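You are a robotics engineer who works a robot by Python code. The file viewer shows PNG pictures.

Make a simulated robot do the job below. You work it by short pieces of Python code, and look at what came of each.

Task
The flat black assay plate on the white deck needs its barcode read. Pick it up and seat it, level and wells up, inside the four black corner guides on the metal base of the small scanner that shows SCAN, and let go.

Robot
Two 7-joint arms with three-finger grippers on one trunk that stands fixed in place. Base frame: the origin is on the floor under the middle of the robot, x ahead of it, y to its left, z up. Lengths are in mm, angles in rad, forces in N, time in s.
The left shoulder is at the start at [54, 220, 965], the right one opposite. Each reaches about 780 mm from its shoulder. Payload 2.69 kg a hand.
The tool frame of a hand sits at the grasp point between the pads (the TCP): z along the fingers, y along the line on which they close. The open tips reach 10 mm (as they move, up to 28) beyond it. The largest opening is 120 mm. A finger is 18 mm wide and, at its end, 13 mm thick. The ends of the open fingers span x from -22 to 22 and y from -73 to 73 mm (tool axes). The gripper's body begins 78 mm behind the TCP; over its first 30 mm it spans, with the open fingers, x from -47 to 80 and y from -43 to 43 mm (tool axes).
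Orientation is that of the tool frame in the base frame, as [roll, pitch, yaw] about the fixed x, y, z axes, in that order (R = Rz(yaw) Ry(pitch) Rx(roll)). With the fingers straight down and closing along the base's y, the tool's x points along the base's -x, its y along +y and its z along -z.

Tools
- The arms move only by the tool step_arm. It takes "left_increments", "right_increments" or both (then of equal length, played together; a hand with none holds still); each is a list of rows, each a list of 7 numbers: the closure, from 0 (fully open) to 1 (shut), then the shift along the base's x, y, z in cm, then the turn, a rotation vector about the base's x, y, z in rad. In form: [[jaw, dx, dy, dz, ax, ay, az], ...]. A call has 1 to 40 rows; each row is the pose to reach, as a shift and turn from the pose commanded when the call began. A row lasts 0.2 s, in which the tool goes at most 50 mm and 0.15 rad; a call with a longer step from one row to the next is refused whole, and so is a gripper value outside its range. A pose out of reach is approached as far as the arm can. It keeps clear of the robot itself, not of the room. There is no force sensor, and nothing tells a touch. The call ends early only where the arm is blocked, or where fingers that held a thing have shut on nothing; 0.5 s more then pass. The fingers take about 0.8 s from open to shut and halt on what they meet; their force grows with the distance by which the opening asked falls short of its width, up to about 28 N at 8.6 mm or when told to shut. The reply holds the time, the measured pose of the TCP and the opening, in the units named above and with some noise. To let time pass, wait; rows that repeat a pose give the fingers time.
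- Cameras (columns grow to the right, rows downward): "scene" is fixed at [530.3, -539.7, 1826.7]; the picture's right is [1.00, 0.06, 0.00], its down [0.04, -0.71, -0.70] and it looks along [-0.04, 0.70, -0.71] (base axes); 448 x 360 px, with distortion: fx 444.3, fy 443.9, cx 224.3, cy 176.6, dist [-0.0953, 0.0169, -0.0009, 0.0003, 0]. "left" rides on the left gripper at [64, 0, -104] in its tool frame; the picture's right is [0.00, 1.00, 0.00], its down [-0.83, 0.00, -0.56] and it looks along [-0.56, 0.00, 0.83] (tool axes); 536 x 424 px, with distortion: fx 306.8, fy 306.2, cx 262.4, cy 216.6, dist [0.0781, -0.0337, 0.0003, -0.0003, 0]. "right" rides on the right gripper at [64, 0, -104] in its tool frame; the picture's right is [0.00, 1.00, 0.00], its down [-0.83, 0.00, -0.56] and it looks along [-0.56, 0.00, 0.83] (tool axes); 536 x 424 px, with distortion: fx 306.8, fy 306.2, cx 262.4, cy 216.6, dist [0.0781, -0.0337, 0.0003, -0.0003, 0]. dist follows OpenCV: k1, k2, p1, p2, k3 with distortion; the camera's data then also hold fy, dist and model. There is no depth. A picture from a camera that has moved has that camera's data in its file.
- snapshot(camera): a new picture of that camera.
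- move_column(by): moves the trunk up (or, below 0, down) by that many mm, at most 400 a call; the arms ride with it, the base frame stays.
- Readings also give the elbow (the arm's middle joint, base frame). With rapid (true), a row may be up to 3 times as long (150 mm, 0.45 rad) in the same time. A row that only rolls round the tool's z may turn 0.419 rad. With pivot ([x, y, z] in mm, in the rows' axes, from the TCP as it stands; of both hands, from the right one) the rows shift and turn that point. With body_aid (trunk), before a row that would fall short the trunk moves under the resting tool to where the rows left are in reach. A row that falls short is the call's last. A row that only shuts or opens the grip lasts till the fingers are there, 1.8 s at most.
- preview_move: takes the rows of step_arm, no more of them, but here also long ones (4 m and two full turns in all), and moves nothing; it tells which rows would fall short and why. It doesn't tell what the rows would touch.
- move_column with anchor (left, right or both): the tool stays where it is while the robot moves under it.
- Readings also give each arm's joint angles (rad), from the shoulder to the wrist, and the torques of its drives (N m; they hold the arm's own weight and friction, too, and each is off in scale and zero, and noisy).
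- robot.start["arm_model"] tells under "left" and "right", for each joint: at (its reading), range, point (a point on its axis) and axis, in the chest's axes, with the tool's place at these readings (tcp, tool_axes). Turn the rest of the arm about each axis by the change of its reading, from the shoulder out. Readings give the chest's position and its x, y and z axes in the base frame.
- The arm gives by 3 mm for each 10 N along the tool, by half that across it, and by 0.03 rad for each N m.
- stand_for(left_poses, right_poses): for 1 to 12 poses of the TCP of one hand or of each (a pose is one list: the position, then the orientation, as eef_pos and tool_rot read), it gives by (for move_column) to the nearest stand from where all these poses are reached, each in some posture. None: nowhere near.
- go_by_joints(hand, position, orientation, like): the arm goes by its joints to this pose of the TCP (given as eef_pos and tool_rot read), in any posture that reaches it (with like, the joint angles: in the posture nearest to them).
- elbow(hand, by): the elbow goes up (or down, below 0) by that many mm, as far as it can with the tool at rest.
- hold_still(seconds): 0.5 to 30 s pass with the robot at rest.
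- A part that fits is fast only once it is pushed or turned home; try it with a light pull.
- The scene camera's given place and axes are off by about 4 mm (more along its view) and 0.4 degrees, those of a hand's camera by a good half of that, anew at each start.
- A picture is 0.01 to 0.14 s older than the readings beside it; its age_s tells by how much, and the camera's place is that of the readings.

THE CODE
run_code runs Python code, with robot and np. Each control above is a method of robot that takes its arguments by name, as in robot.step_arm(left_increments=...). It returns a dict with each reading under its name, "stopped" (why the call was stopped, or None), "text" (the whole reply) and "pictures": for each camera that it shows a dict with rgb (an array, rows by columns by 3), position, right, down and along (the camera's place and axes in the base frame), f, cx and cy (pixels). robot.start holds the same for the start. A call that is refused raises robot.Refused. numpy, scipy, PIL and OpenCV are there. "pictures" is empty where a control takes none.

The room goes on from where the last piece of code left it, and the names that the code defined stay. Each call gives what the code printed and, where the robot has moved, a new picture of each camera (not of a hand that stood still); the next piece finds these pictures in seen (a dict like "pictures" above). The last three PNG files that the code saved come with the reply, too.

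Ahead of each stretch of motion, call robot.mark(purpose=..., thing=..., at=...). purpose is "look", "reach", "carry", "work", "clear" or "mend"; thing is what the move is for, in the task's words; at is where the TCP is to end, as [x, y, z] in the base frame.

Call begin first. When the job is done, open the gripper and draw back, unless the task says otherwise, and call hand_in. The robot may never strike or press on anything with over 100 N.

Request:
begin()

```text
The code runs in /workdir/runs/start0.
time: 0.0
left_eef_pos: [313.7, 466.1, 1108.0]
left_tool_rot: [-3.141, 0.0, 3.141]
left_grip_width: 120.2
left_joint angles: [2.96, -0.009, -1.637, 1.075, 0.737, -2.002, -1.293]
left_joint torques: [10.02, -4.12, -3.85, -3.29, -0.14, 0.06, -0.08]
left_elbow: [231.2, 246.5, 1195.0]
right_eef_pos: [343.2, -4.1, 1085.4]
right_tool_rot: [-3.14, 0.001, 3.141]
right_grip_width: 120.0
right_joint angles: [2.96, 0.115, 1.489, 1.183, -0.712, -1.913, 1.187]
right_joint torques: [10.43, 3.85, 3.55, -3.96, 0.05, 0.07, -0.08]
right_elbow: [232.9, -227.7, 1192.8]
trunk travel left (down, up): [-337.0, 101.0]
chest position: [36.5, -1.6, 973.9]
chest axes: [[0.889, 0.0, -0.4579], [0.0, 1.0, 0.0], [0.4579, 0.0, 0.889]]
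at 0 s; pictures: scene, right, left
```

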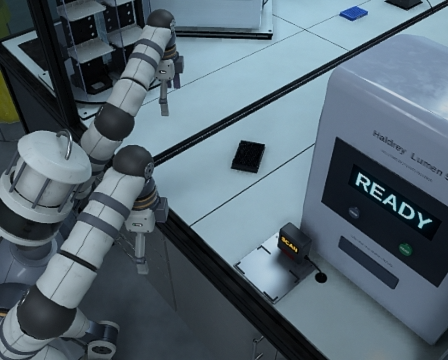

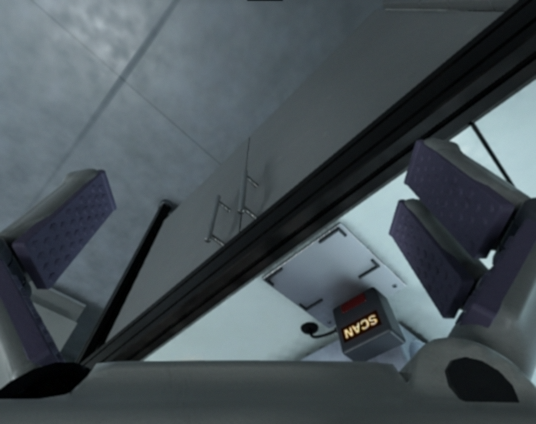

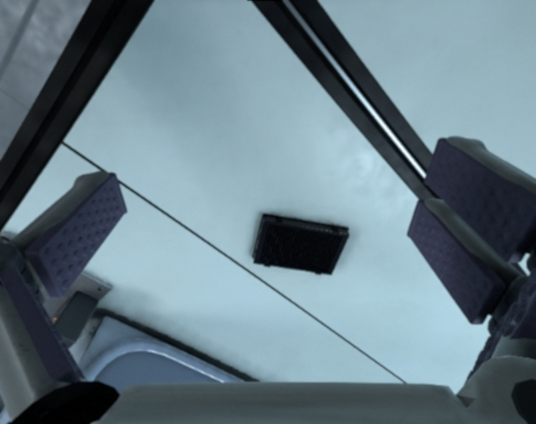

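```python
from PIL import Image
import cv2
S=robot.start
print(S.keys())
for k,p in S['pictures'].items():
    print(k,{a:b for a,b in p.items() if a!='rgb'})
    im=Image.fromarray(p['rgb']); im.resize((im.width*3,im.height*3),Image.BICUBIC).save(f'{k}_big.png')
print(S['arm_model'])
print(S['text'])
```

```text
dict_keys(['stopped', 'text', 'time', 'left_eef_pos', 'left_tool_rot', 'left_grip_width', 'left_joint angles', 'left_joint torques', 'left_elbow', 'right_eef_pos', 'right_tool_rot', 'right_grip_width', 'right_joint angles', 'right_joint torques', 'right_elbow', 'trunk travel left (down, up)', 'chest position', 'chest axes', 'pictures', 'arm_model'])
scene {'position': array([ 530.3, -539.7, 1826.7]), 'right': array([0.998 , 0.0628, 0.    ]), 'down': array([ 0.0448, -0.7113, -0.7014]), 'along': array([-0.0441,  0.7   , -0.7127]), 'f': 444.3, 'cx': 224.3, 'cy': 176.6, 'fy': 443.9, 'dist': array([-0.0953,  0.0169, -0.0009,  0.0003,  0.    ]), 'model': 'radial', 'age_s': 0.111}
right {'position': array([ 278.9,   -3.1, 1188.1]), 'right': array([-0.0048,  1.    , -0.001 ]), 'down': array([0.8311, 0.0046, 0.5561]), 'along': array([ 0.5561,  0.0018, -0.8311]), 'f': 306.8, 'cx': 262.4, 'cy': 216.6, 'fy': 306.2, 'dist': array([ 0.0781, -0.0337,  0.0003, -0.0003,  0.    ]), 'model': 'radial', 'age_s': 0.108}
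left {'position': array([ 249.8,  466.4, 1212.7]), 'right': array([6.5e-03, 1.0e+00, 7.0e-04]), 'down': array([ 0.8299, -0.0057,  0.5578]), 'along': array([ 0.5578, -0.0031, -0.83  ]), 'f': 306.8, 'cx': 262.4, 'cy': 216.6, 'fy': 306.2, 'dist': array([ 0.0781, -0.0337,  0.0003, -0.0003,  0.    ]), 'model': 'radial', 'age_s': 0.102}
{'left': {'at': [2.96008, -0.00908, -1.63712, 1.07425, 0.73583, -2.00207, -1.29294], 'range': [[-1.15192, 2.96706], [-0.40143, 2.56563], [-2.56563, 2.56563], [0.03491, 2.51327], [-2.86234, 2.86234], [-2.00713, 2.00713], [-3.00197, 3.00197]], 'point': [[20.0, 154.2, 0.0], [20.0, 220.2, 0.0], [35.8, 219.4, 85.9], [70.8, 245.8, 287.0], [78.7, 307.2, 353.1], [84.3, 466.8, 442.0], [109.5, 466.9, 393.2]], 'axis': [[0.0, -1.0, 0.0], [-0.9836, 0.0, 0.1806], [-0.1806, 0.009, -0.9835], [-0.9815, -0.0662, 0.1796], [-0.0302, -0.873, -0.4868], [0.8544, -0.2753, 0.4407], [-0.4586, -0.0009, 0.8886]], 'slides': [False, False, False, False, False, False, False], 'tcp': [185.3, 467.0, 246.2], 'tool_axes': [[-0.8886, 0.0011, -0.4586], [0.0006, 1.0, 0.0013], [0.4586, 0.0009, -0.8886]]}, 'right': {'at': [2.96008, 0.11502, 1.48929, 1.18368, -0.71227, -1.91236, 1.18717], 'range': [[-1.15192, 2.96706], [-0.40143, 2.56563], [-2.56563, 2.56563], [0.03491, 2.51327], [-2.86234, 2.86234], [-2.00713, 2.00713], [-3.00197, 3.00197]], 'point': [[20.0, -154.2, 0.0], [20.0, -220.2, 0.0], [35.7, -230.2, 85.4], [75.1, -225.6, 287.3], [92.6, -164.1, 351.4], [122.0, -4.4, 435.3], [147.1, -4.4, 386.4]], 'axis': [[0.0, -1.0, 0.0], [0.9836, 0.0, -0.1806], [0.1794, -0.1147, 0.9771], [-0.9786, 0.0809, 0.1892], [0.161, 0.8735, 0.4594], [0.8244, -0.3749, 0.424], [0.4574, -0.0001, -0.8893]], 'slides': [False, False, False, False, False, False, False], 'tcp': [222.8, -4.4, 239.3], 'tool_axes':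 [[-0.8893, 0.0007, -0.4574], [0.0007, 1.0, 0.0003], [0.4574, -0.0001, -0.8893]]}}
time: 0.0
left_eef_pos: [313.7, 466.1, 1108.0]
left_tool_rot: [-3.141, 0.0, 3.141]
left_grip_width: 120.2
left_joint angles: [2.96, -0.009, -1.637, 1.075, 0.737, -2.002, -1.293]
left_joint torques: [10.02, -4.12, -3.85, -3.29, -0.14, 0.06, -0.08]
left_elbow: [231.2, 246.5, 1195.0]
right_eef_pos: [343.2, -4.1, 1085.4]
right_tool_rot: [-3.14, 0.001, 3.141]
right_grip_width: 120.0
right_joint angles: [2.96, 0.115, 1.489, 1.183, -0.712, -1.913, 1.187]
right_joint torques: [10.43, 3.85, 3.55, -3.96, 0.05, 0.07, -0.08]
right_elbow: [232.9, -227.7, 1192.8]
trunk travel left (down, up): [-337.0, 101.0]
chest position: [36.5, -1.6, 973.9]
chest axes: [[0.889, 0.0, -0.4579], [0.0, 1.0, 0.0], [0.4579, 0.0, 0.889]]
at 0 s; pictures: scene_big.png, right_big.png, left_big.png
```

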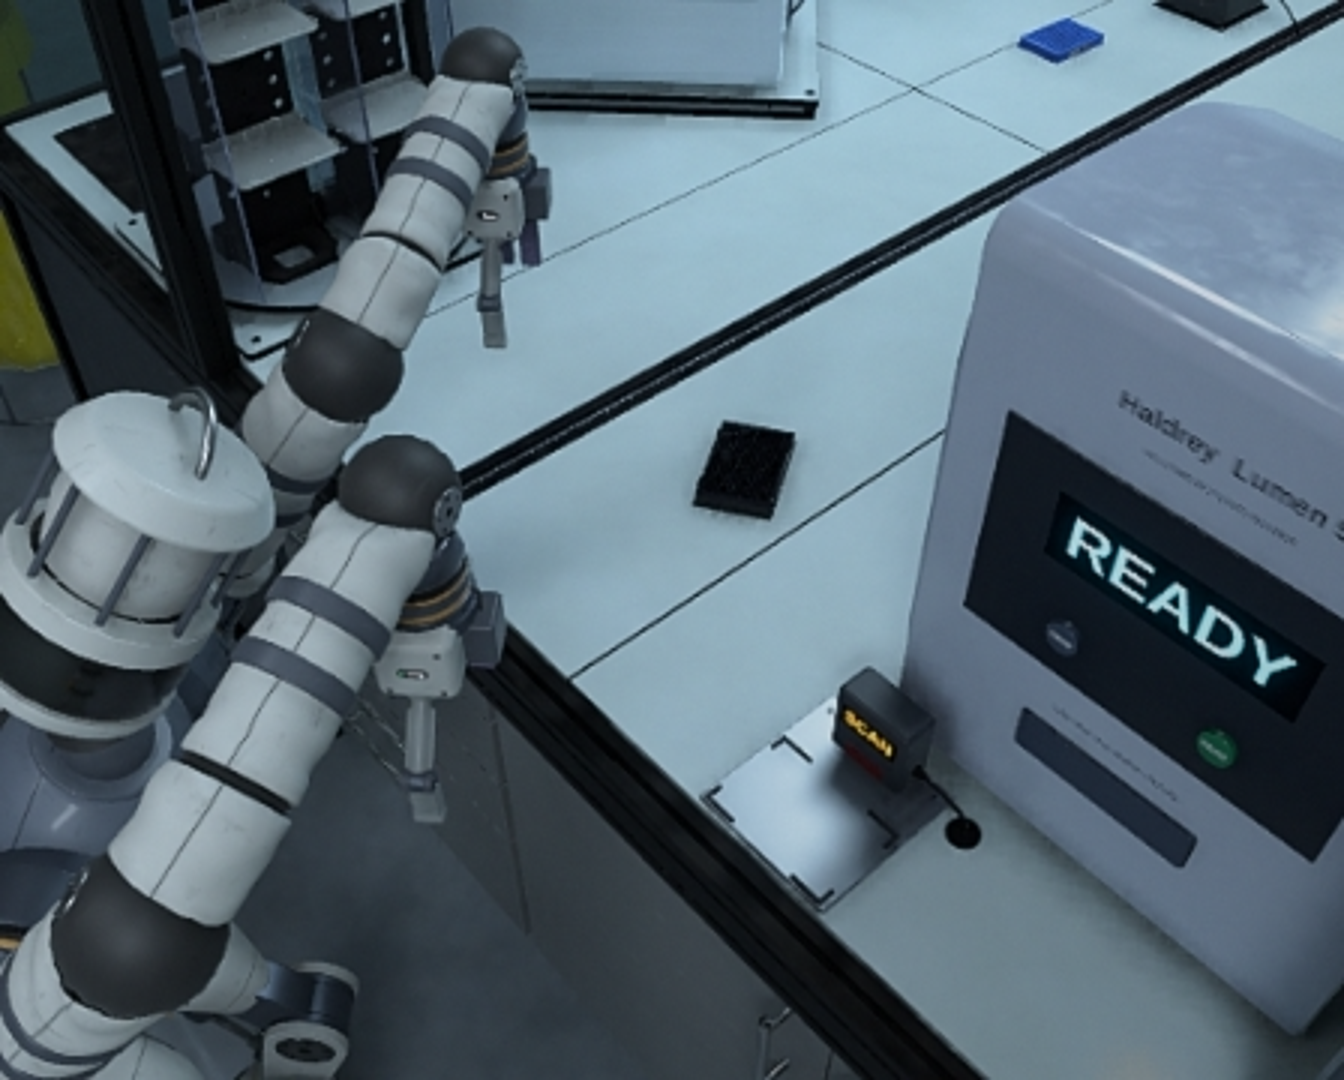

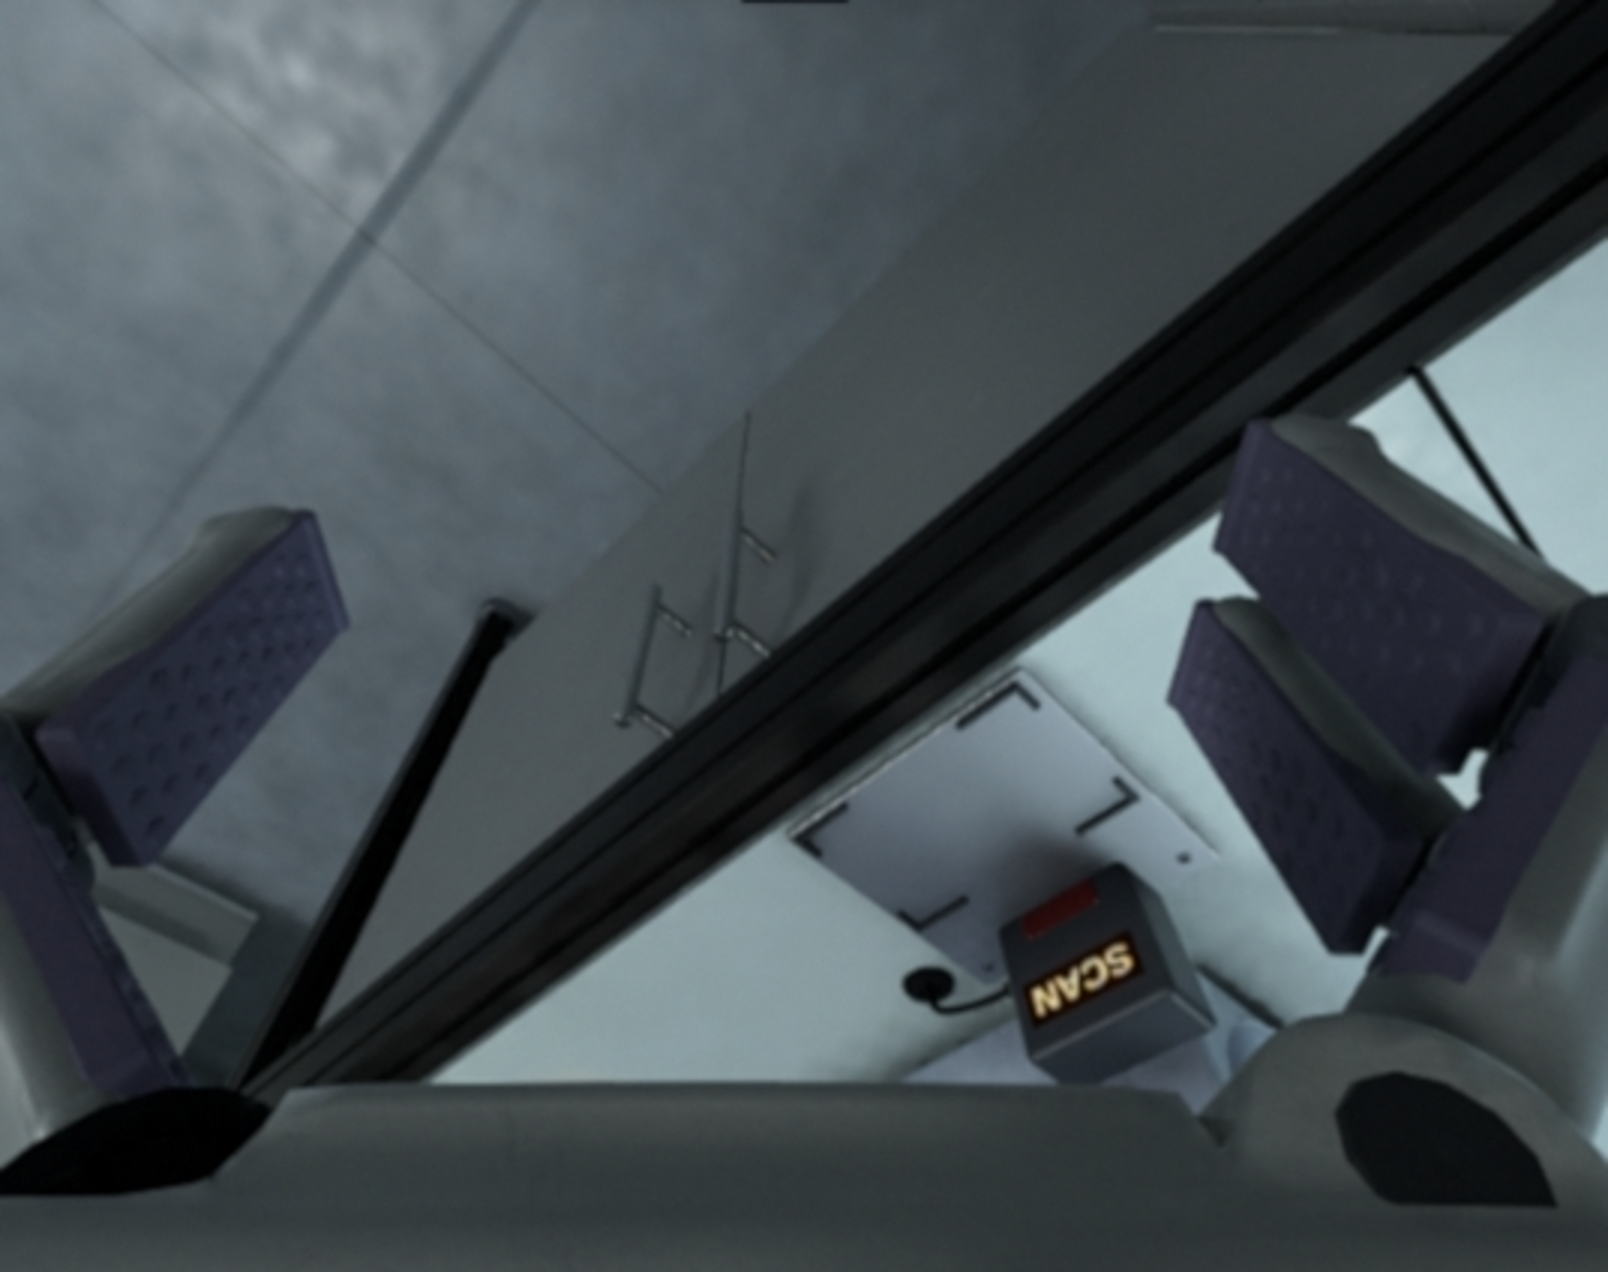

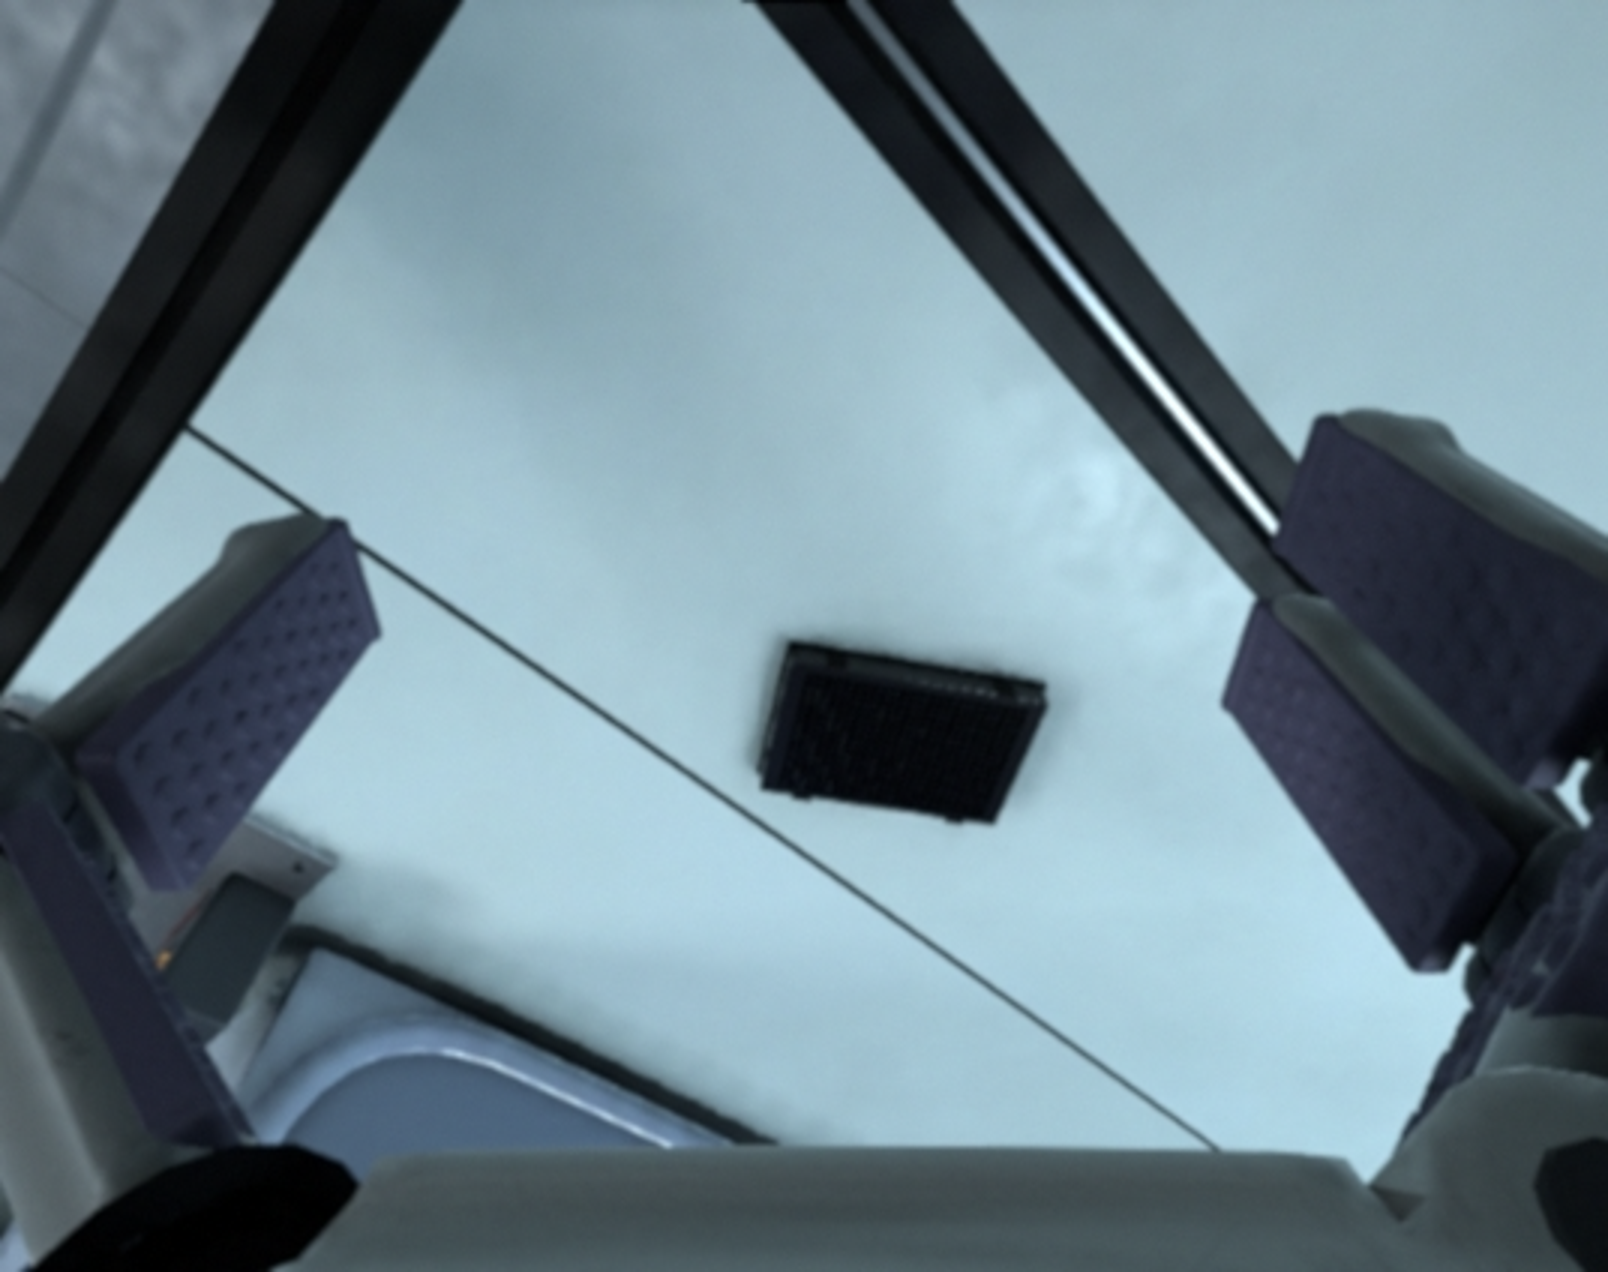

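```python
from scipy.spatial.transform import Rotation as Rot
from scipy.optimize import least_squares
def snap(cam,n=6):
    ps=[robot.snapshot(camera=cam)['pictures'][cam] for i in range(n)]
    p=dict(ps[0]); p['rgb']=np.mean([q['rgb'].astype(float) for q in ps],0)
    for k in ['position','right','down','along']:
        p[k]=np.mean([q[k] for q in ps],0)
    return p
def Kof(p): return np.array([[p['f'],0,p['cx']],[0,p['fy'],p['cy']],[0,0,1.]])
def Rc(p): 
    M=np.array([p['right'],p['down'],p['along']]).T
    U,_,V=np.linalg.svd(M); return U@V
def ray(p,uv):
    n=cv2.undistortPoints(np.array([[uv]],float),Kof(p),np.array(p['dist'],float))[0,0]
    d=Rc(p)@np.array([n[0],n[1],1]); return np.array(p['position'],float),d/np.linalg.norm(d)
def atz(p,uv,z):
    o,d=ray(p,uv); return o+d*(z-o[2])/d[2]
def proj(p,X):
    X=np.atleast_2d(np.array(X,float)); c=(X-p['position'])@Rc(p)
    return cv2.projectPoints(c,np.zeros(3),np.zeros(3),Kof(p),np.array(p['dist'],float))[0][:,0]
def tri(*obs):
    A=np.zeros((3,3));b=np.zeros(3);rs=[]
    for p,uv in obs:
        o,d=ray(p,uv);M=np.eye(3)-np.outer(d,d);A+=M;b+=M@o;rs.append((M,o))
    X=np.linalg.solve(A,b);return X.round(1),[round(float(np.linalg.norm(M@(X-o))),1) for M,o in rs]
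def crop(p,x0,y0,x1,y1,name,s=10,gamma=1.0,pts=None,lines=None,grid=10):
    a=np.clip(p['rgb'][y0:y1,x0:x1].astype(float)/255,0,1)**gamma*255
    a=cv2.resize(a.astype(np.float32),None,fx=s,fy=s,interpolation=cv2.INTER_CUBIC)
    a=np.ascontiguousarray(np.clip(a,0,255).astype(np.uint8))
    T=lambda u:(int(round((u[0]-x0+.5)*s-.5)),int(round((u[1]-y0+.5)*s-.5)))
    for x in range((x0+grid-1)//grid*grid,x1,grid):
        X=T((x,0))[0]; cv2.line(a,(X,0),(X,10),(255,255,0),1); cv2.putText(a,str(x),(X-12,24),0,.4,(255,255,0),1)
    for y in range((y0+grid-1)//grid*grid,y1,grid):
        Y=T((0,y))[1]; cv2.line(a,(0,Y),(10,Y),(255,255,0),1); cv2.putText(a,str(y),(12,Y+4),0,.4,(255,255,0),1)
    if pts is not None:
        for u in pts: cv2.circle(a,T(u),3,(255,0,0),-1)
    if lines is not None:
        for L in lines:
            for i in range(len(L)-1): cv2.line(a,T(L[i]),T(L[i+1]),(255,60,0),1,cv2.LINE_AA)
    Image.fromarray(a).save(name)
P0={c:snap(c) for c in ['scene','left','right']}
crop(P0['scene'],220,125,280,185,'a.png',16,0.6)
crop(P0['left'],240,200,365,290,'b.png',10,0.5)
crop(P0['scene'],225,215,335,315,'c.png',10,0.8)
```

```text
at 0 s; pictures: a.png, b.png, c.png
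```

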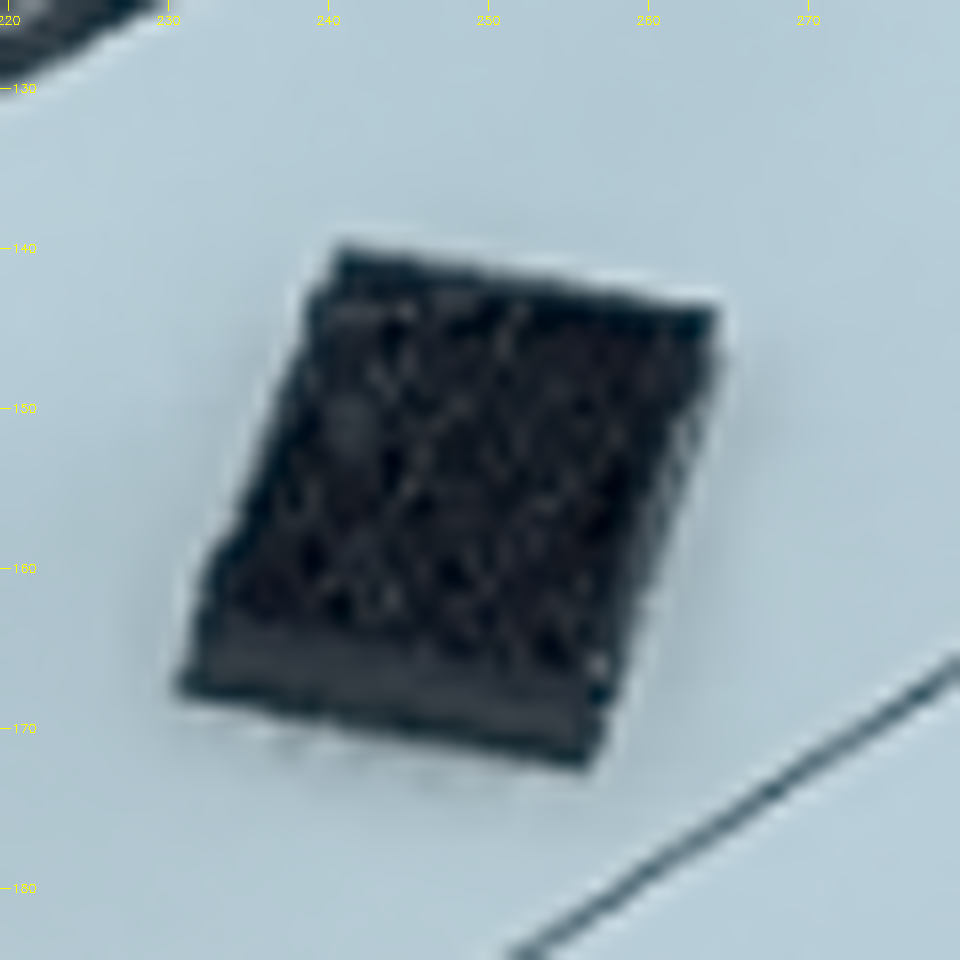

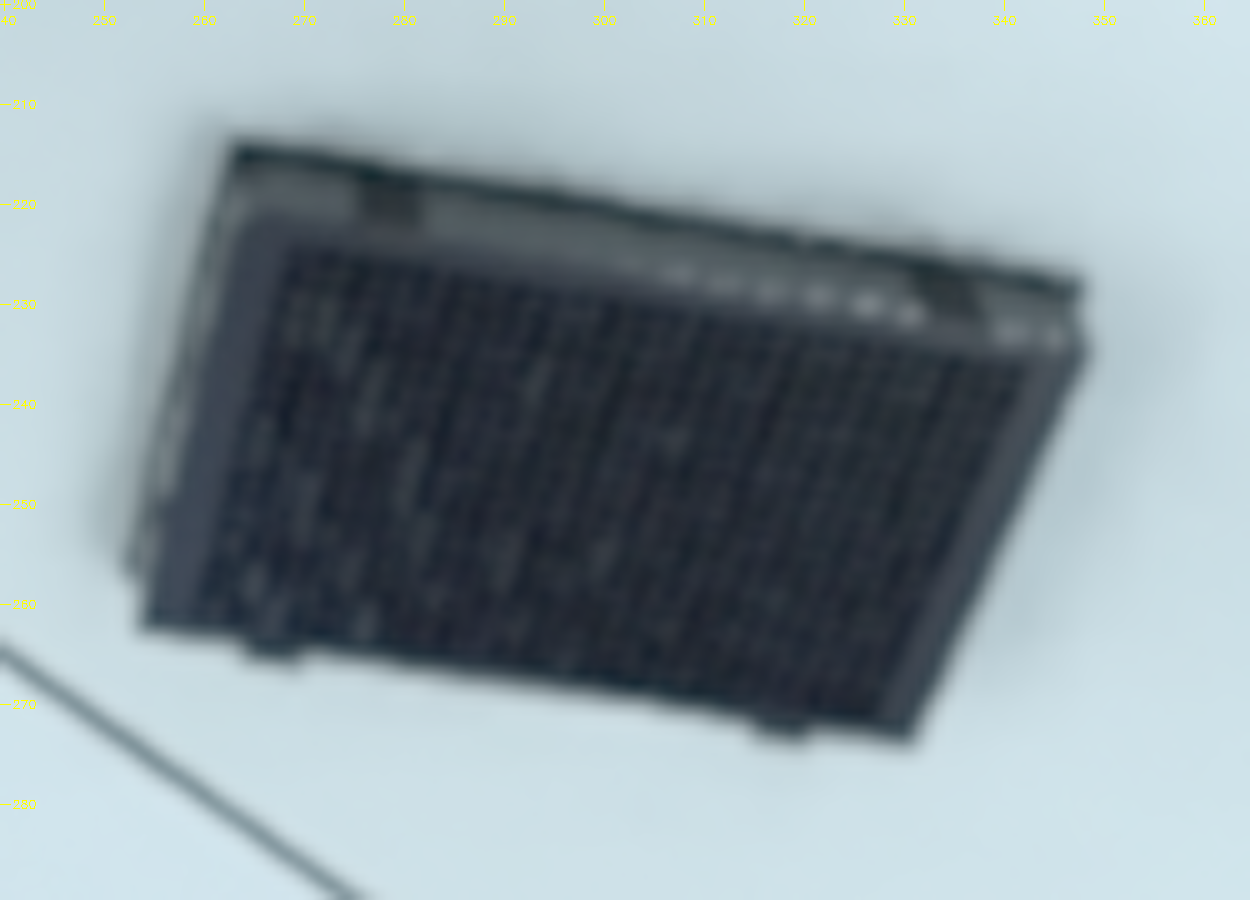

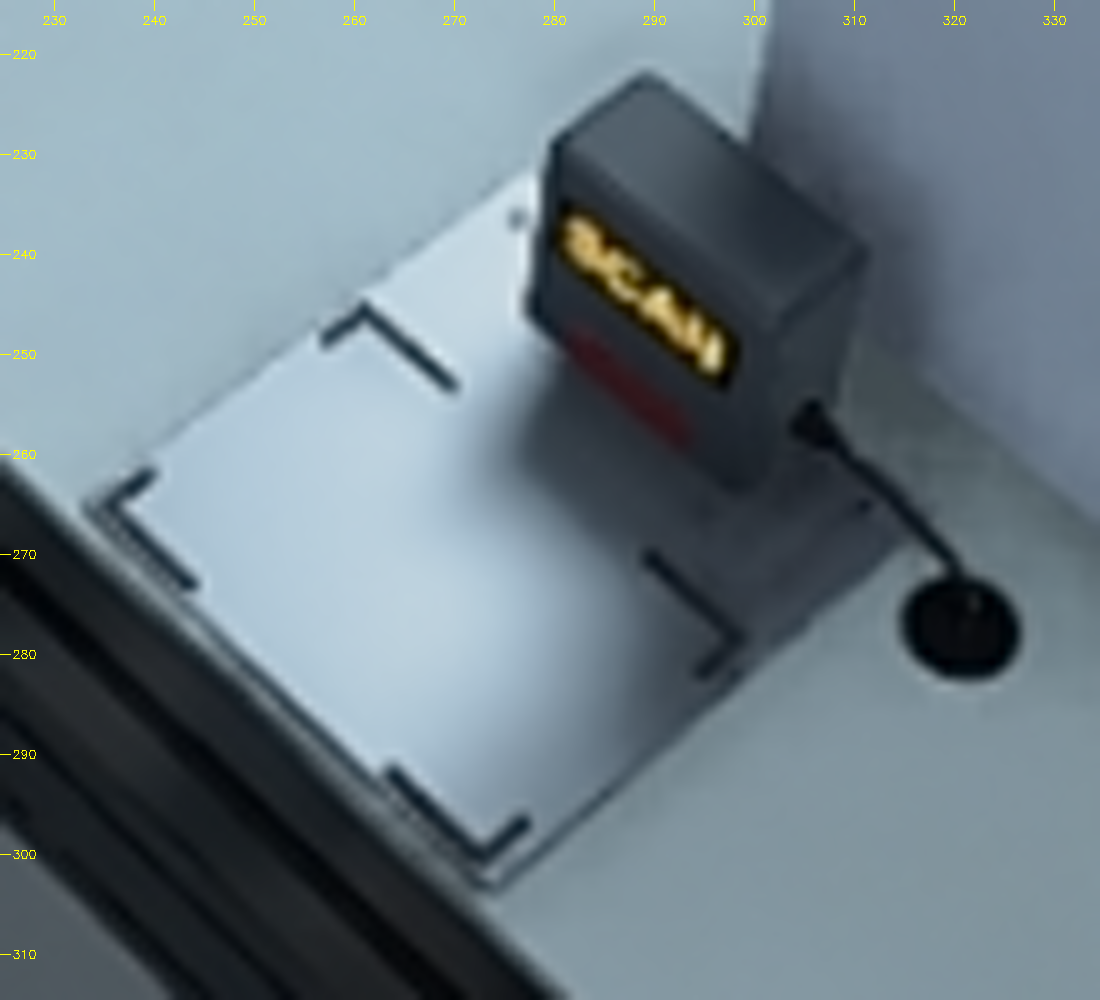

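```python
crop(P0['right'],250,210,420,370,'a.png',8,0.7)
crop(P0['left'],0,220,150,390,'b.png',7,0.7)
```

```text
at 0 s; pictures: a.png, b.png
```

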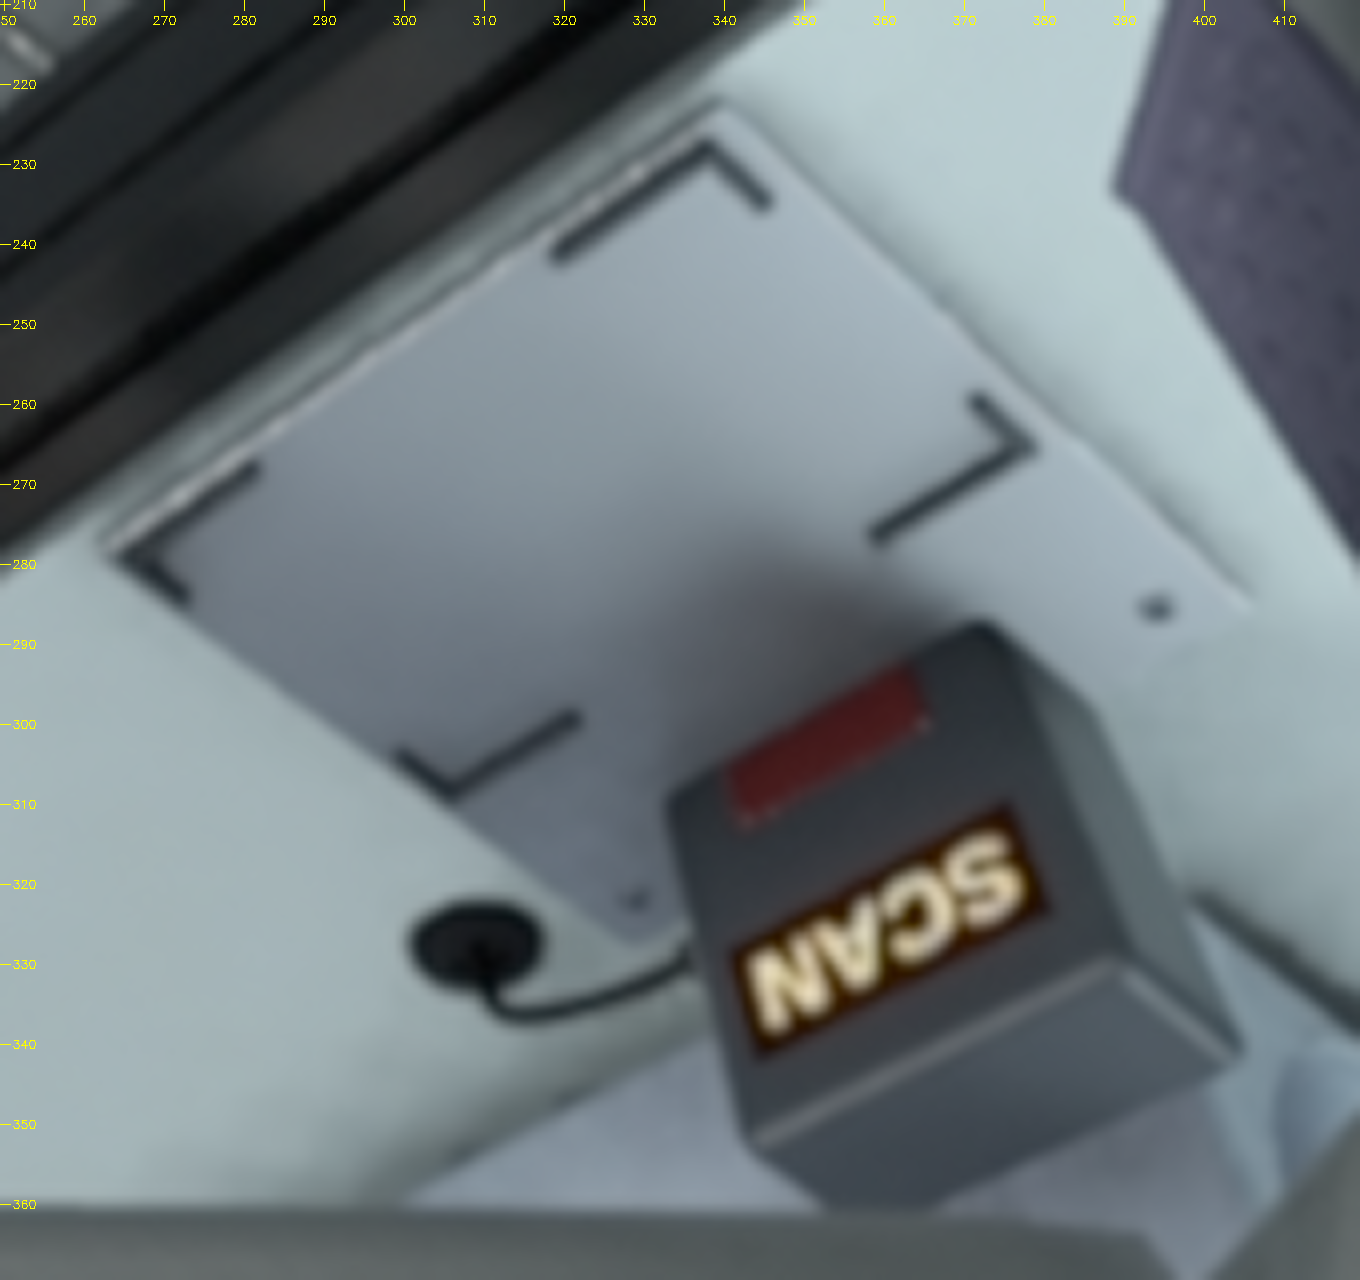

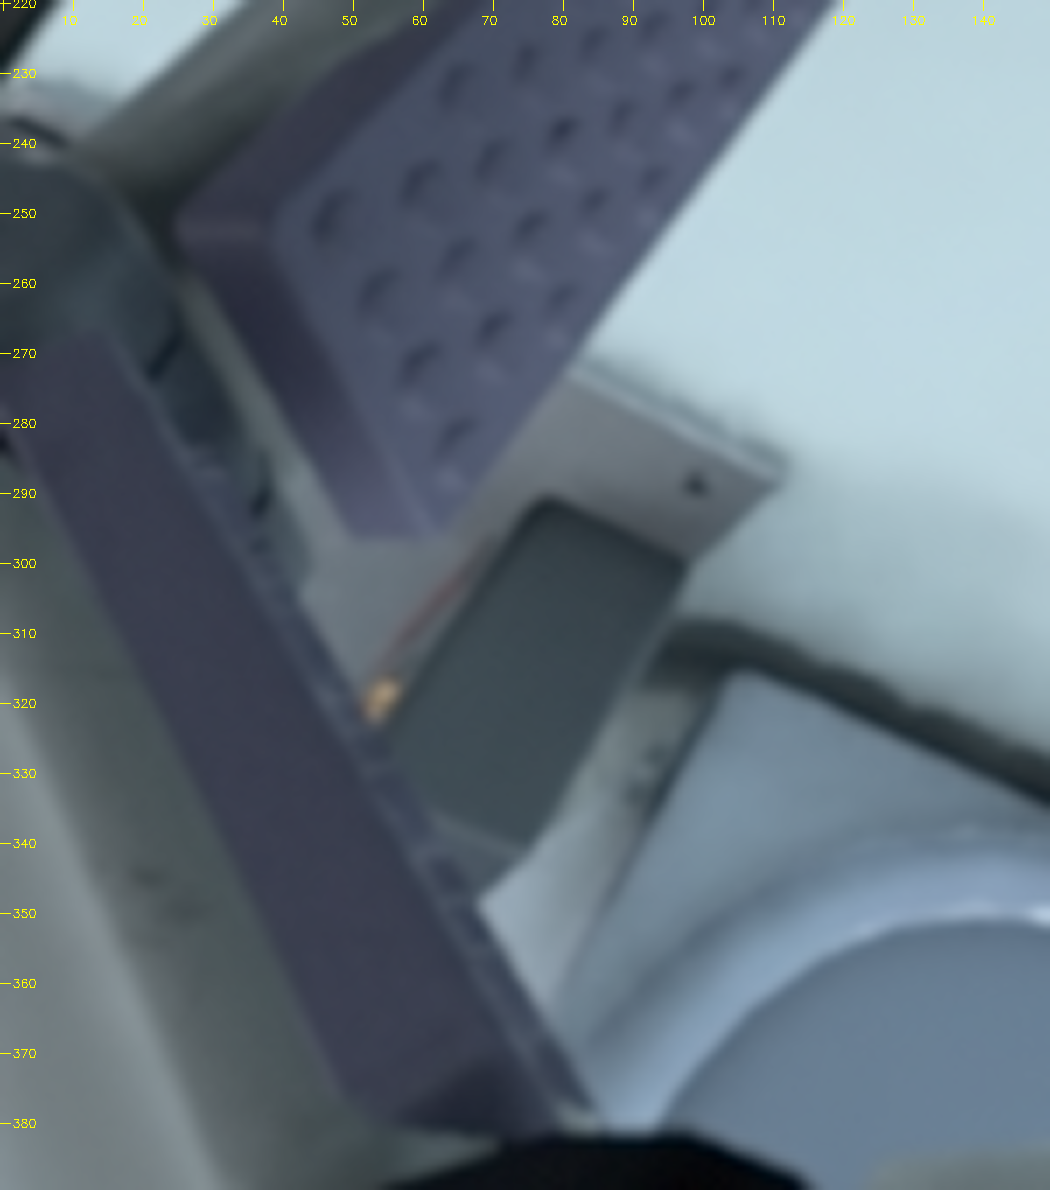

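```python
sc,L0,R0=P0['scene'],P0['left'],P0['right']
print('screw',tri((sc,(276.2,236.3)),(R0,(393.9,285.6)),(L0,(99,288.8))), tri((R0,(393.9,285.6)),(L0,(99,288.8))))
print('screw2',tri((sc,(311,265.2)),(R0,(329,322))))
print('seam',tri((sc,(190,226)),(R0,(471.3,123)),(L0,(61.5,142))),tri((R0,(471.3,123)),(L0,(61.5,142))))
G={'A':((235.7,265.3),(338,228.2)),'B':((261,245.7),(377.5,265.2)),'C':((298.3,278.4),(306,308.5)),'D':((272.8,300.4),(265.8,279))}
for k,(a,b) in G.items(): print(k,tri((sc,a),(R0,b)))
print('head',tri((sc,(280,229.3)),(R0,(388.5,330))),tri((sc,(302,247)),(R0,(343.5,352.3))),tri((sc,(289,222)),(R0,(404.5,341))))
print('plate')
print(tri((sc,(230.3,168)),(L0,(262.5,213.5))))
print(tri((sc,(240.5,139.6)),(L0,(348.5,235))))
print(tri((sc,(264.5,143.8)),(L0,(331,273.8))))
print(tri((sc,(256.5,168.5)),(L0,(253.5,262.3))))
print(tri((sc,(256.5,172.8)),(L0,(252,257))))
```

```text
screw (array([627.3, 197.8, 854.5]), [2.2, 0.7, 2.6]) (array([629.7, 198.2, 853.5]), [1.3, 1.3])
screw2 (array([714.1, 109.6, 854. ]), [0.7, 0.7])
seam (array([385.3, 223.8, 846. ]), [0.8, 1.2, 0.6]) (array([384.8, 223.7, 846.3]), [0.8, 0.8])
A (array([519.9,  98.1, 854.1]), [0.8, 0.8])
B (array([584.4, 163. , 855.5]), [0.8, 0.8])
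C (array([679.3,  68. , 855.1]), [1.1, 1.1])
D (array([614.6,   2.5, 854.6]), [1.0, 1.0])
head (array([628. , 162.2, 930.8]), [0.6, 0.6]) (array([681.4, 112. , 928.8]), [0.8, 0.8]) (array([651.9, 188.8, 929.6]), [0.9, 0.9])
plate
(array([487.8, 464.1, 847. ]), [2.3, 2.3])
(array([514.9, 585.6, 862.8]), [2.5, 2.5])
(array([594. , 571. , 860.4]), [1.5, 1.5])
(array([568.8, 450.5, 861.8]), [0.9, 0.9])
(array([570.2, 447.3, 847. ]), [1.8, 1.8])
at 0 s; pictures: none, as the robot has not moved
```

```python
def Rtool(theta_deg):
    t=np.radians(theta_deg); y=np.array([np.cos(t),np.sin(t),0]); z=np.array([0,0,-1.]); return np.array([np.cross(y,z),y,z]).T
p0=np.array(S['left_eef_pos'])
def row(p,dth,j=0.1): return [j,*((np.array(p)-p0)/10),0,0,np.radians(dth)]
for a,b in [(-101.8,-45),(78.2,135),(78.2,-45)]:
    rows=[row((541,518,960),a),row((541,518,872),a),row((541,518,940),a),row((560,130,940),b),row((600,83,930),b),row((600,83,878),b),row((600,83,1000),b)]
    try:
        r=robot.preview_move(left_increments=rows); print(a,b,r['text'])
    except robot.Refused as e: print(a,b,'refused',e)
# reader
for uv in [(300,228),(312,246),(433,344)]: print(atz(sc,uv,850).round())
print(atz(L0,(104,315),860), atz(R0,(400,323),860))
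for z in [1150,1200,1250]: print(z,atz(sc,(331,75),z).round(),atz(sc,(447,125),z).round())
# finger tips in tool frame
def tool_ray(p,uv):
    q=dict(p); q.update(position=np.array([64,0,-104.]),right=np.array([0,1.,0]),down=np.array([-.83,0,-.558]),along=np.array([-.558,0,.83]))
    return ray(q,uv)
for uv,y in [((114.5,173.5),-60),((126.5,211),-60),((439,138.5),60),((424,182),60),((419.5,199.5),60),((407.5,234.5),60)]:
    o,d=tool_ray(L0,uv); print((o+d*(y-o[1])/d[1]).round(1))
```

```text
-101.8 -45 left hand would fall short: row 1, 2, 3, 4, 5, 6, 7 (row 1: joint 6 at its end (1 is at the shoulder); short by 93.0 mm and 0.593 rad; no clear posture reaches the last pose from here; it does with the tool turned by [0.0, -0.524, 0.0] rad about the base axes; with body_aid the robot looks for a place from which the rows are in reach)
78.2 135 left hand would fall short: row 1, 2, 3, 4, 5, 6, 7 (row 1: joint 6 at its end (1 is at the shoulder); short by 93.0 mm and 0.454 rad; no clear posture reaches the last pose from here; it does with the tool turned by [0.0, -0.524, 0.0] rad about the base axes; with body_aid the robot looks for a place from which the rows are in reach)
78.2 -45 left hand would fall short: row 1, 2, 3, 4, 5, 6, 7 (row 1: joint 6 at its end (1 is at the shoulder); short by 93.0 mm and 0.454 rad; no clear posture reaches the last pose from here; it does with the tool turned by [0.0, -0.524, 0.0] rad about the base axes; with body_aid the robot looks for a place from which the rows are in reach)
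[692. 233. 850.]
[722. 173. 850.]
[985. -92. 850.]
[688.44600483 192.41231026 860.        ] [706.34350544 223.08347119 860.        ]
1150 [ 761.  541. 1150.] [1029.  339. 1150.]
1200 [ 744.  461. 1200.] [ 992.  274. 1200.]
1250 [ 727.  382. 1250.] [ 955.  209. 1250.]
[  7.9 -60.   10.9]
[-10.6 -60.   11.4]
[26.5 60.  -0.6]
[ 9.9 60.  -0.5]
[ 2.9 60.  -1.4]
[-14.   60.   -1.3]
at 0 s; pictures: scene
```

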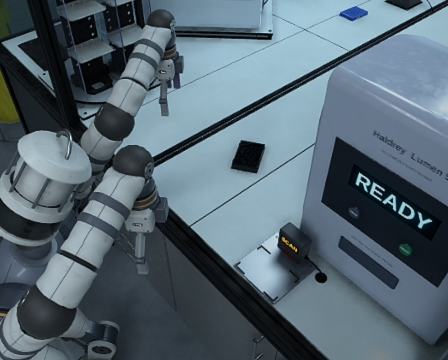

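```python
def pose(p,th): return [*map(float,p),*map(float,Rot.from_matrix(Rtool(th)).as_euler('xyz'))]
for a,b in [(-11.8,45),(168.2,225),(168.2,45)]:
    ps=[pose((541,518,960),a),pose((541,518,870),a),pose((560,140,940),b),pose((600,83,876),b),pose((600,83,980),b)]
    try:
        r=robot.stand_for(left_poses=ps); print(a,b,r['text'])
    except robot.Refused as e: print('ref',e)
AM=S['arm_model']['left']
def fk(q,cp,ca,AM=AM,full=False):
    T=np.eye(4); pts=[]
    for i in range(7):
        a=np.array(AM['axis'][i]);a/=np.linalg.norm(a);pt=np.array(AM['point'][i])
        pts.append(T[:3,:3]@pt+T[:3,3])
        R=Rot.from_rotvec(a*(q[i]-AM['at'][i])).as_matrix();M=np.eye(4);M[:3,:3]=R;M[:3,3]=pt-R@pt;T=T@M
    C=np.array(ca).T
    p=C@(T[:3,:3]@np.array(AM['tcp'])+T[:3,3])+cp; R=C@T[:3,:3]@np.array(AM['tool_axes']).T
    if full: return p,R,[C@x+cp for x in pts]
    return p,R
cp=np.array(S['chest position']);ca=S['chest axes']
p,R,pts=fk(S['left_joint angles'],cp,ca,full=True);print(p,R.round(3),np.round(pts))
```

```text
-11.8 45 by: None
168.2 225 by: None
168.2 45 by: None
[ 314.12252549  465.34327947 1107.74144632] [[-1.     0.001  0.002]
 [ 0.001  1.    -0.   ]
 [-0.002 -0.    -1.   ]] [[  54.  153.  965.]
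 [  54.  219.  965.]
 [ 108.  218. 1034.]
 [ 231.  244. 1197.]
 [ 268.  306. 1252.]
 [ 314.  465. 1328.]
 [ 314.  465. 1273.]]
at 0 s; pictures: scene
```

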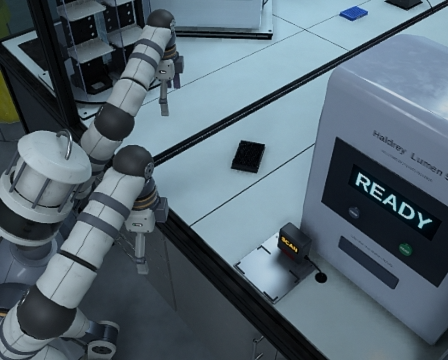

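```python
def Rt(phi,tilt,flip=False):
    # phi: heading (deg) toward which fingers lean (plate long axis); tilt deg; flip False: camera on the wrist (near) side
    R=Rtool(phi+90 if not flip else phi-90)
    f=np.radians(phi); ax=np.array([np.sin(f),-np.cos(f),0])
    return Rot.from_rotvec(ax*np.radians(tilt)).as_matrix()@R
def pose2(p,R): return [*map(float,p),*map(float,Rot.from_matrix(R).as_euler('xyz'))]
print(Rt(78.2,20).round(2))
for flip in [False,True]:
  for tilt in [0,5,10,15,20,25]:
    out=[]
    PS=[pose2((541,518,870),Rt(78.2,tilt,flip)),pose2((541,518,930),Rt(78.2,tilt,flip)),pose2((600,83,876),Rt(-45.3,tilt,flip)),pose2((600,83,920),Rt(-45.3,tilt,flip))]
    for ps in [[x] for x in PS]+[PS]:
        out.append(robot.stand_for(left_poses=ps)['text'])
    print(flip,tilt,out)
```

```text
[[-0.19 -0.98  0.07]
 [-0.92  0.2   0.33]
 [-0.34  0.   -0.94]]
False 0 ['by: None', 'by: None', 'by: None', 'by: None', 'by: None']
False 5 ['by: None', 'by: None', 'by: None', 'by: None', 'by: None']
False 10 ['by: None', 'by: None', 'by: None', 'by: None', 'by: None']
False 15 ['by: None', 'by: None', 'by: 0.0', 'by: None', 'by: None']
False 20 ['by: 0.0', 'by: None', 'by: 0.0', 'by: 0.0', 'by: None']
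False 25 ['by: 0.0', 'by: None', 'by: 0.0', 'by: 0.0', 'by: None']
True 0 ['by: None', 'by: None', 'by: None', 'by: None', 'by: None']
True 5 ['by: None', 'by: None', 'by: None', 'by: None', 'by: None']
True 10 ['by: None', 'by: None', 'by: None', 'by: None', 'by: None']
True 15 ['by: None', 'by: None', 'by: 0.0', 'by: None', 'by: None']
True 20 ['by: 0.0', 'by: None', 'by: 0.0', 'by: 0.0', 'by: None']
True 25 ['by: 0.0', 'by: None', 'by: 0.0', 'by: 0.0', 'by: None']
at 0 s; pictures: scene
```

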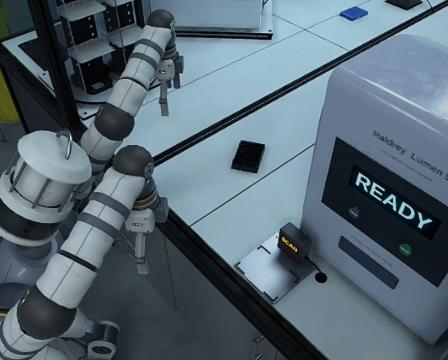

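```python
q=np.array(S['left_joint angles'])
for e in [0.035,0.1,0.2,0.3,0.4,0.5,0.6]:
    q[3]=e; _,_,pts=fk(q,cp,ca,full=True); print(e,round(np.linalg.norm(pts[5]-pts[1]),1))
Rs=Rot.from_euler('xyz',S['left_tool_rot']).as_matrix()
def mkrow(p,R,j,pc,Rc_): return [float(j),*map(float,(np.array(p)-pc)/10),*map(float,Rot.from_matrix(R@Rc_.T).as_rotvec())]
def u(a): return np.array([np.cos(np.radians(a)),np.sin(np.radians(a)),0])
Z=np.array([0,0,1.])
for flip in [False,True]:
  for tilt in [12,15,18,21]:
    g=np.array([541,518,874.])-12*u(78.2); n=np.array([600,83,880.])-12*u(-45.3)
    W=[(g+70*Z-50*u(60),Rt(78.2,tilt,flip)),(g+25*Z-10*u(78.2),Rt(78.2,tilt,flip)),(g,Rt(78.2,tilt,flip)),(g+40*Z-25*u(60),Rt(78.2,tilt,flip)),((530,330,940),Rt(20,tilt,flip)),((540,140,930),Rt(-45.3,tilt,flip)),(n+25*Z,Rt(-45.3,tilt,flip)),(n,Rt(-45.3,tilt,flip))]
    rows=[mkrow(p,R,.1,p0,Rs) for p,R in W]
    try:
        r=robot.preview_move(left_increments=rows); print(flip,tilt,[int(np.linalg.norm(p-220*R[:,2]-np.array([54,219,965]))) for p,R in W],r['text'])
    except robot.Refused as e: print(flip,tilt,'refused',e)
```

```text
0.035 560.9
0.1 562.1
0.2 562.9
0.3 562.2
0.4 560.1
0.5 556.6
0.6 551.7
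False 12 [529, 547, 547, 538, 482, 490, 537, 530] left hand would fall short: row 5 (row 5: the arm would meet the robot's body; short by 23.0 mm and 0.14 rad; another posture of the arm reaches the last pose; with body_aid the robot looks for a place from which the rows are in reach)
False 15 [522, 540, 540, 531, 471, 481, 527, 520] left hand would fall short: row 5 (row 5: the arm would meet the robot's body; short by 45.0 mm and 0.279 rad; another posture of the arm reaches the last pose; with body_aid the robot looks for a place from which the rows are in reach)
False 18 [515, 533, 533, 523, 459, 472, 518, 511] left hand would fall short: row 5, 6 (row 5: the arm would meet the robot's body; short by 63.0 mm and 0.419 rad; another posture of the arm reaches the last pose; with body_aid the robot looks for a place from which the rows are in reach)
False 21 [508, 526, 525, 516, 448, 463, 508, 502] left hand would fall short: row 5, 6, 7, 8 (row 5: the arm would meet the robot's body; short by 81.0 mm and 0.524 rad; another posture of the arm reaches the last pose; with body_aid the robot looks for a place from which the rows are in reach)
True 12 [529, 547, 547, 538, 482, 490, 537, 530] left hand would fall short: row 5, 6 (row 5: joint 1, 7 at its end (1 is at the shoulder); short by 41.0 mm and 0.262 rad; another posture of the arm reaches the last pose; with body_aid the robot looks for a place from which the rows are in reach)
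True 15 [522, 540, 540, 531, 471, 481, 527, 520] left hand would fall short: row 5, 6 (row 5: joint 1, 7 at its end (1 is at the shoulder); short by 50.0 mm and 0.332 rad; another posture of the arm reaches the last pose; with body_aid the robot looks for a place from which the rows are in reach)
True 18 [515, 533, 533, 523, 459, 472, 518, 511] left hand would fall short: row 5, 6 (row 5: joint 1, 7 at its end (1 is at the shoulder); short by 56.0 mm and 0.367 rad; another posture of the arm reaches the last pose; with body_aid the robot looks for a place from which the rows are in reach)
True 21 [508, 526, 525, 516, 448, 463, 508, 502] left hand would fall short: row 5, 6 (row 5: joint 1, 7 at its end (1 is at the shoulder); short by 59.0 mm and 0.401 rad; another posture of the arm reaches the last pose; with body_aid the robot looks for a place from which the rows are in reach)
at 0 s; pictures: scene
```

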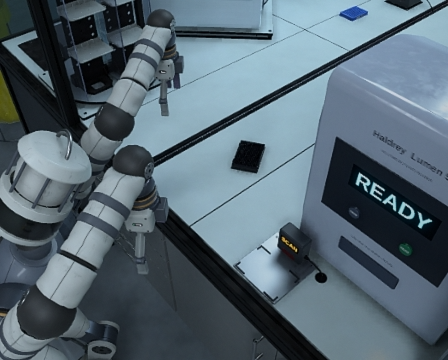

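```python
from scipy.interpolate import CubicSpline, PchipInterpolator
def path(W,vmax=38,wmax=0.125,ease=True,nmin=3):
    # W: list of (x,y,z,phi,tilt,jaw); returns list of such samples, smooth and eased
    W=np.array(W,float)
    cost=lambda d: np.sqrt((np.linalg.norm(d[:,:3],axis=1)/vmax)**2+(np.radians(np.hypot(d[:,3],d[:,4]))/wmax)**2)
    s=np.r_[0,np.cumsum(cost(np.diff(W,axis=0)))]
    f=PchipInterpolator(s,W,axis=0); D=f(np.linspace(0,s[-1],600)); d=np.diff(D,axis=0)
    c=np.r_[0,np.cumsum(np.maximum(np.linalg.norm(d[:,:3],axis=1)/vmax,np.radians(np.hypot(d[:,3],d[:,4]))/wmax))]
    n=max(nmin,int(np.ceil(c[-1]+2)))
    v=np.minimum(1,np.minimum(np.arange(1,n+1),np.arange(n,0,-1))/3.); t=np.cumsum(v)/v.sum()*c[-1]
    return np.array([np.interp(t,c,D[:,k]) for k in range(6)]).T
CMD={'p':p0.copy(),'R':Rs.copy()}
def rows_of(T,cmd=None):
    cmd=cmd or CMD
    return [mkrow(t[:3],Rt(t[3],t[4]),t[5],cmd['p'],cmd['R']) for t in T]
def go(T):
    r=robot.step_arm(left_increments=rows_of(T))
    CMD['p']=np.array(T[-1][:3],float);CMD['R']=Rt(T[-1][3],T[-1][4]);CMD['w']=np.array(T[-1],float)
    print(r['stopped'],r['text']); return r
print(Rt(0,0).round(2))
wd=lambda t:int(np.linalg.norm(t[:3]-220*Rt(t[3],t[4])[:,2]-np.array([54,219,965])))
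T1=path([(*p0,0,0,0),(524,492,925,78.2,12,.13)])
T2=path([(524,492,925,78.2,12,.13),(538,508,895,78.2,12,.13),(539,510,874,78.2,12,.13)])
T3=path([(539,510,874,78.2,12,.5),(537,505,905,77,12,.5),(570,380,945,30,12,.5),(578,240,965,-15,12,.5),(565,125,950,-45.3,12,.5)])
T4=path([(565,125,950,-45.3,12,.5),(594,89,905,-45.3,12,.5),(594,89,880,-45.3,12,.5)])
T=np.vstack([T1,T2,T3,T4]);print(len(T1),len(T2),len(T3),len(T4),[wd(t) for t in T])
T=np.vstack([T1[1::2],T2,T3,T4])
r=robot.preview_move(left_increments=rows_of(T));print(r['text'],r.keys())
```

```text
[[-1.  0.  0.]
 [ 0.  1.  0.]
 [ 0.  0. -1.]]
14 4 20 5 [509, 507, 505, 503, 502, 502, 503, 506, 509, 515, 522, 531, 539, 543, 547, 553, 551, 549, 551, 552, 548, 545, 542, 539, 536, 534, 531, 529, 527, 526, 526, 526, 526, 526, 524, 523, 522, 522, 527, 535, 541, 535, 533]
every row is in reach dict_keys(['stopped', 'text', 'every row is in reach', 'pictures'])
at 0 s; pictures: scene
```

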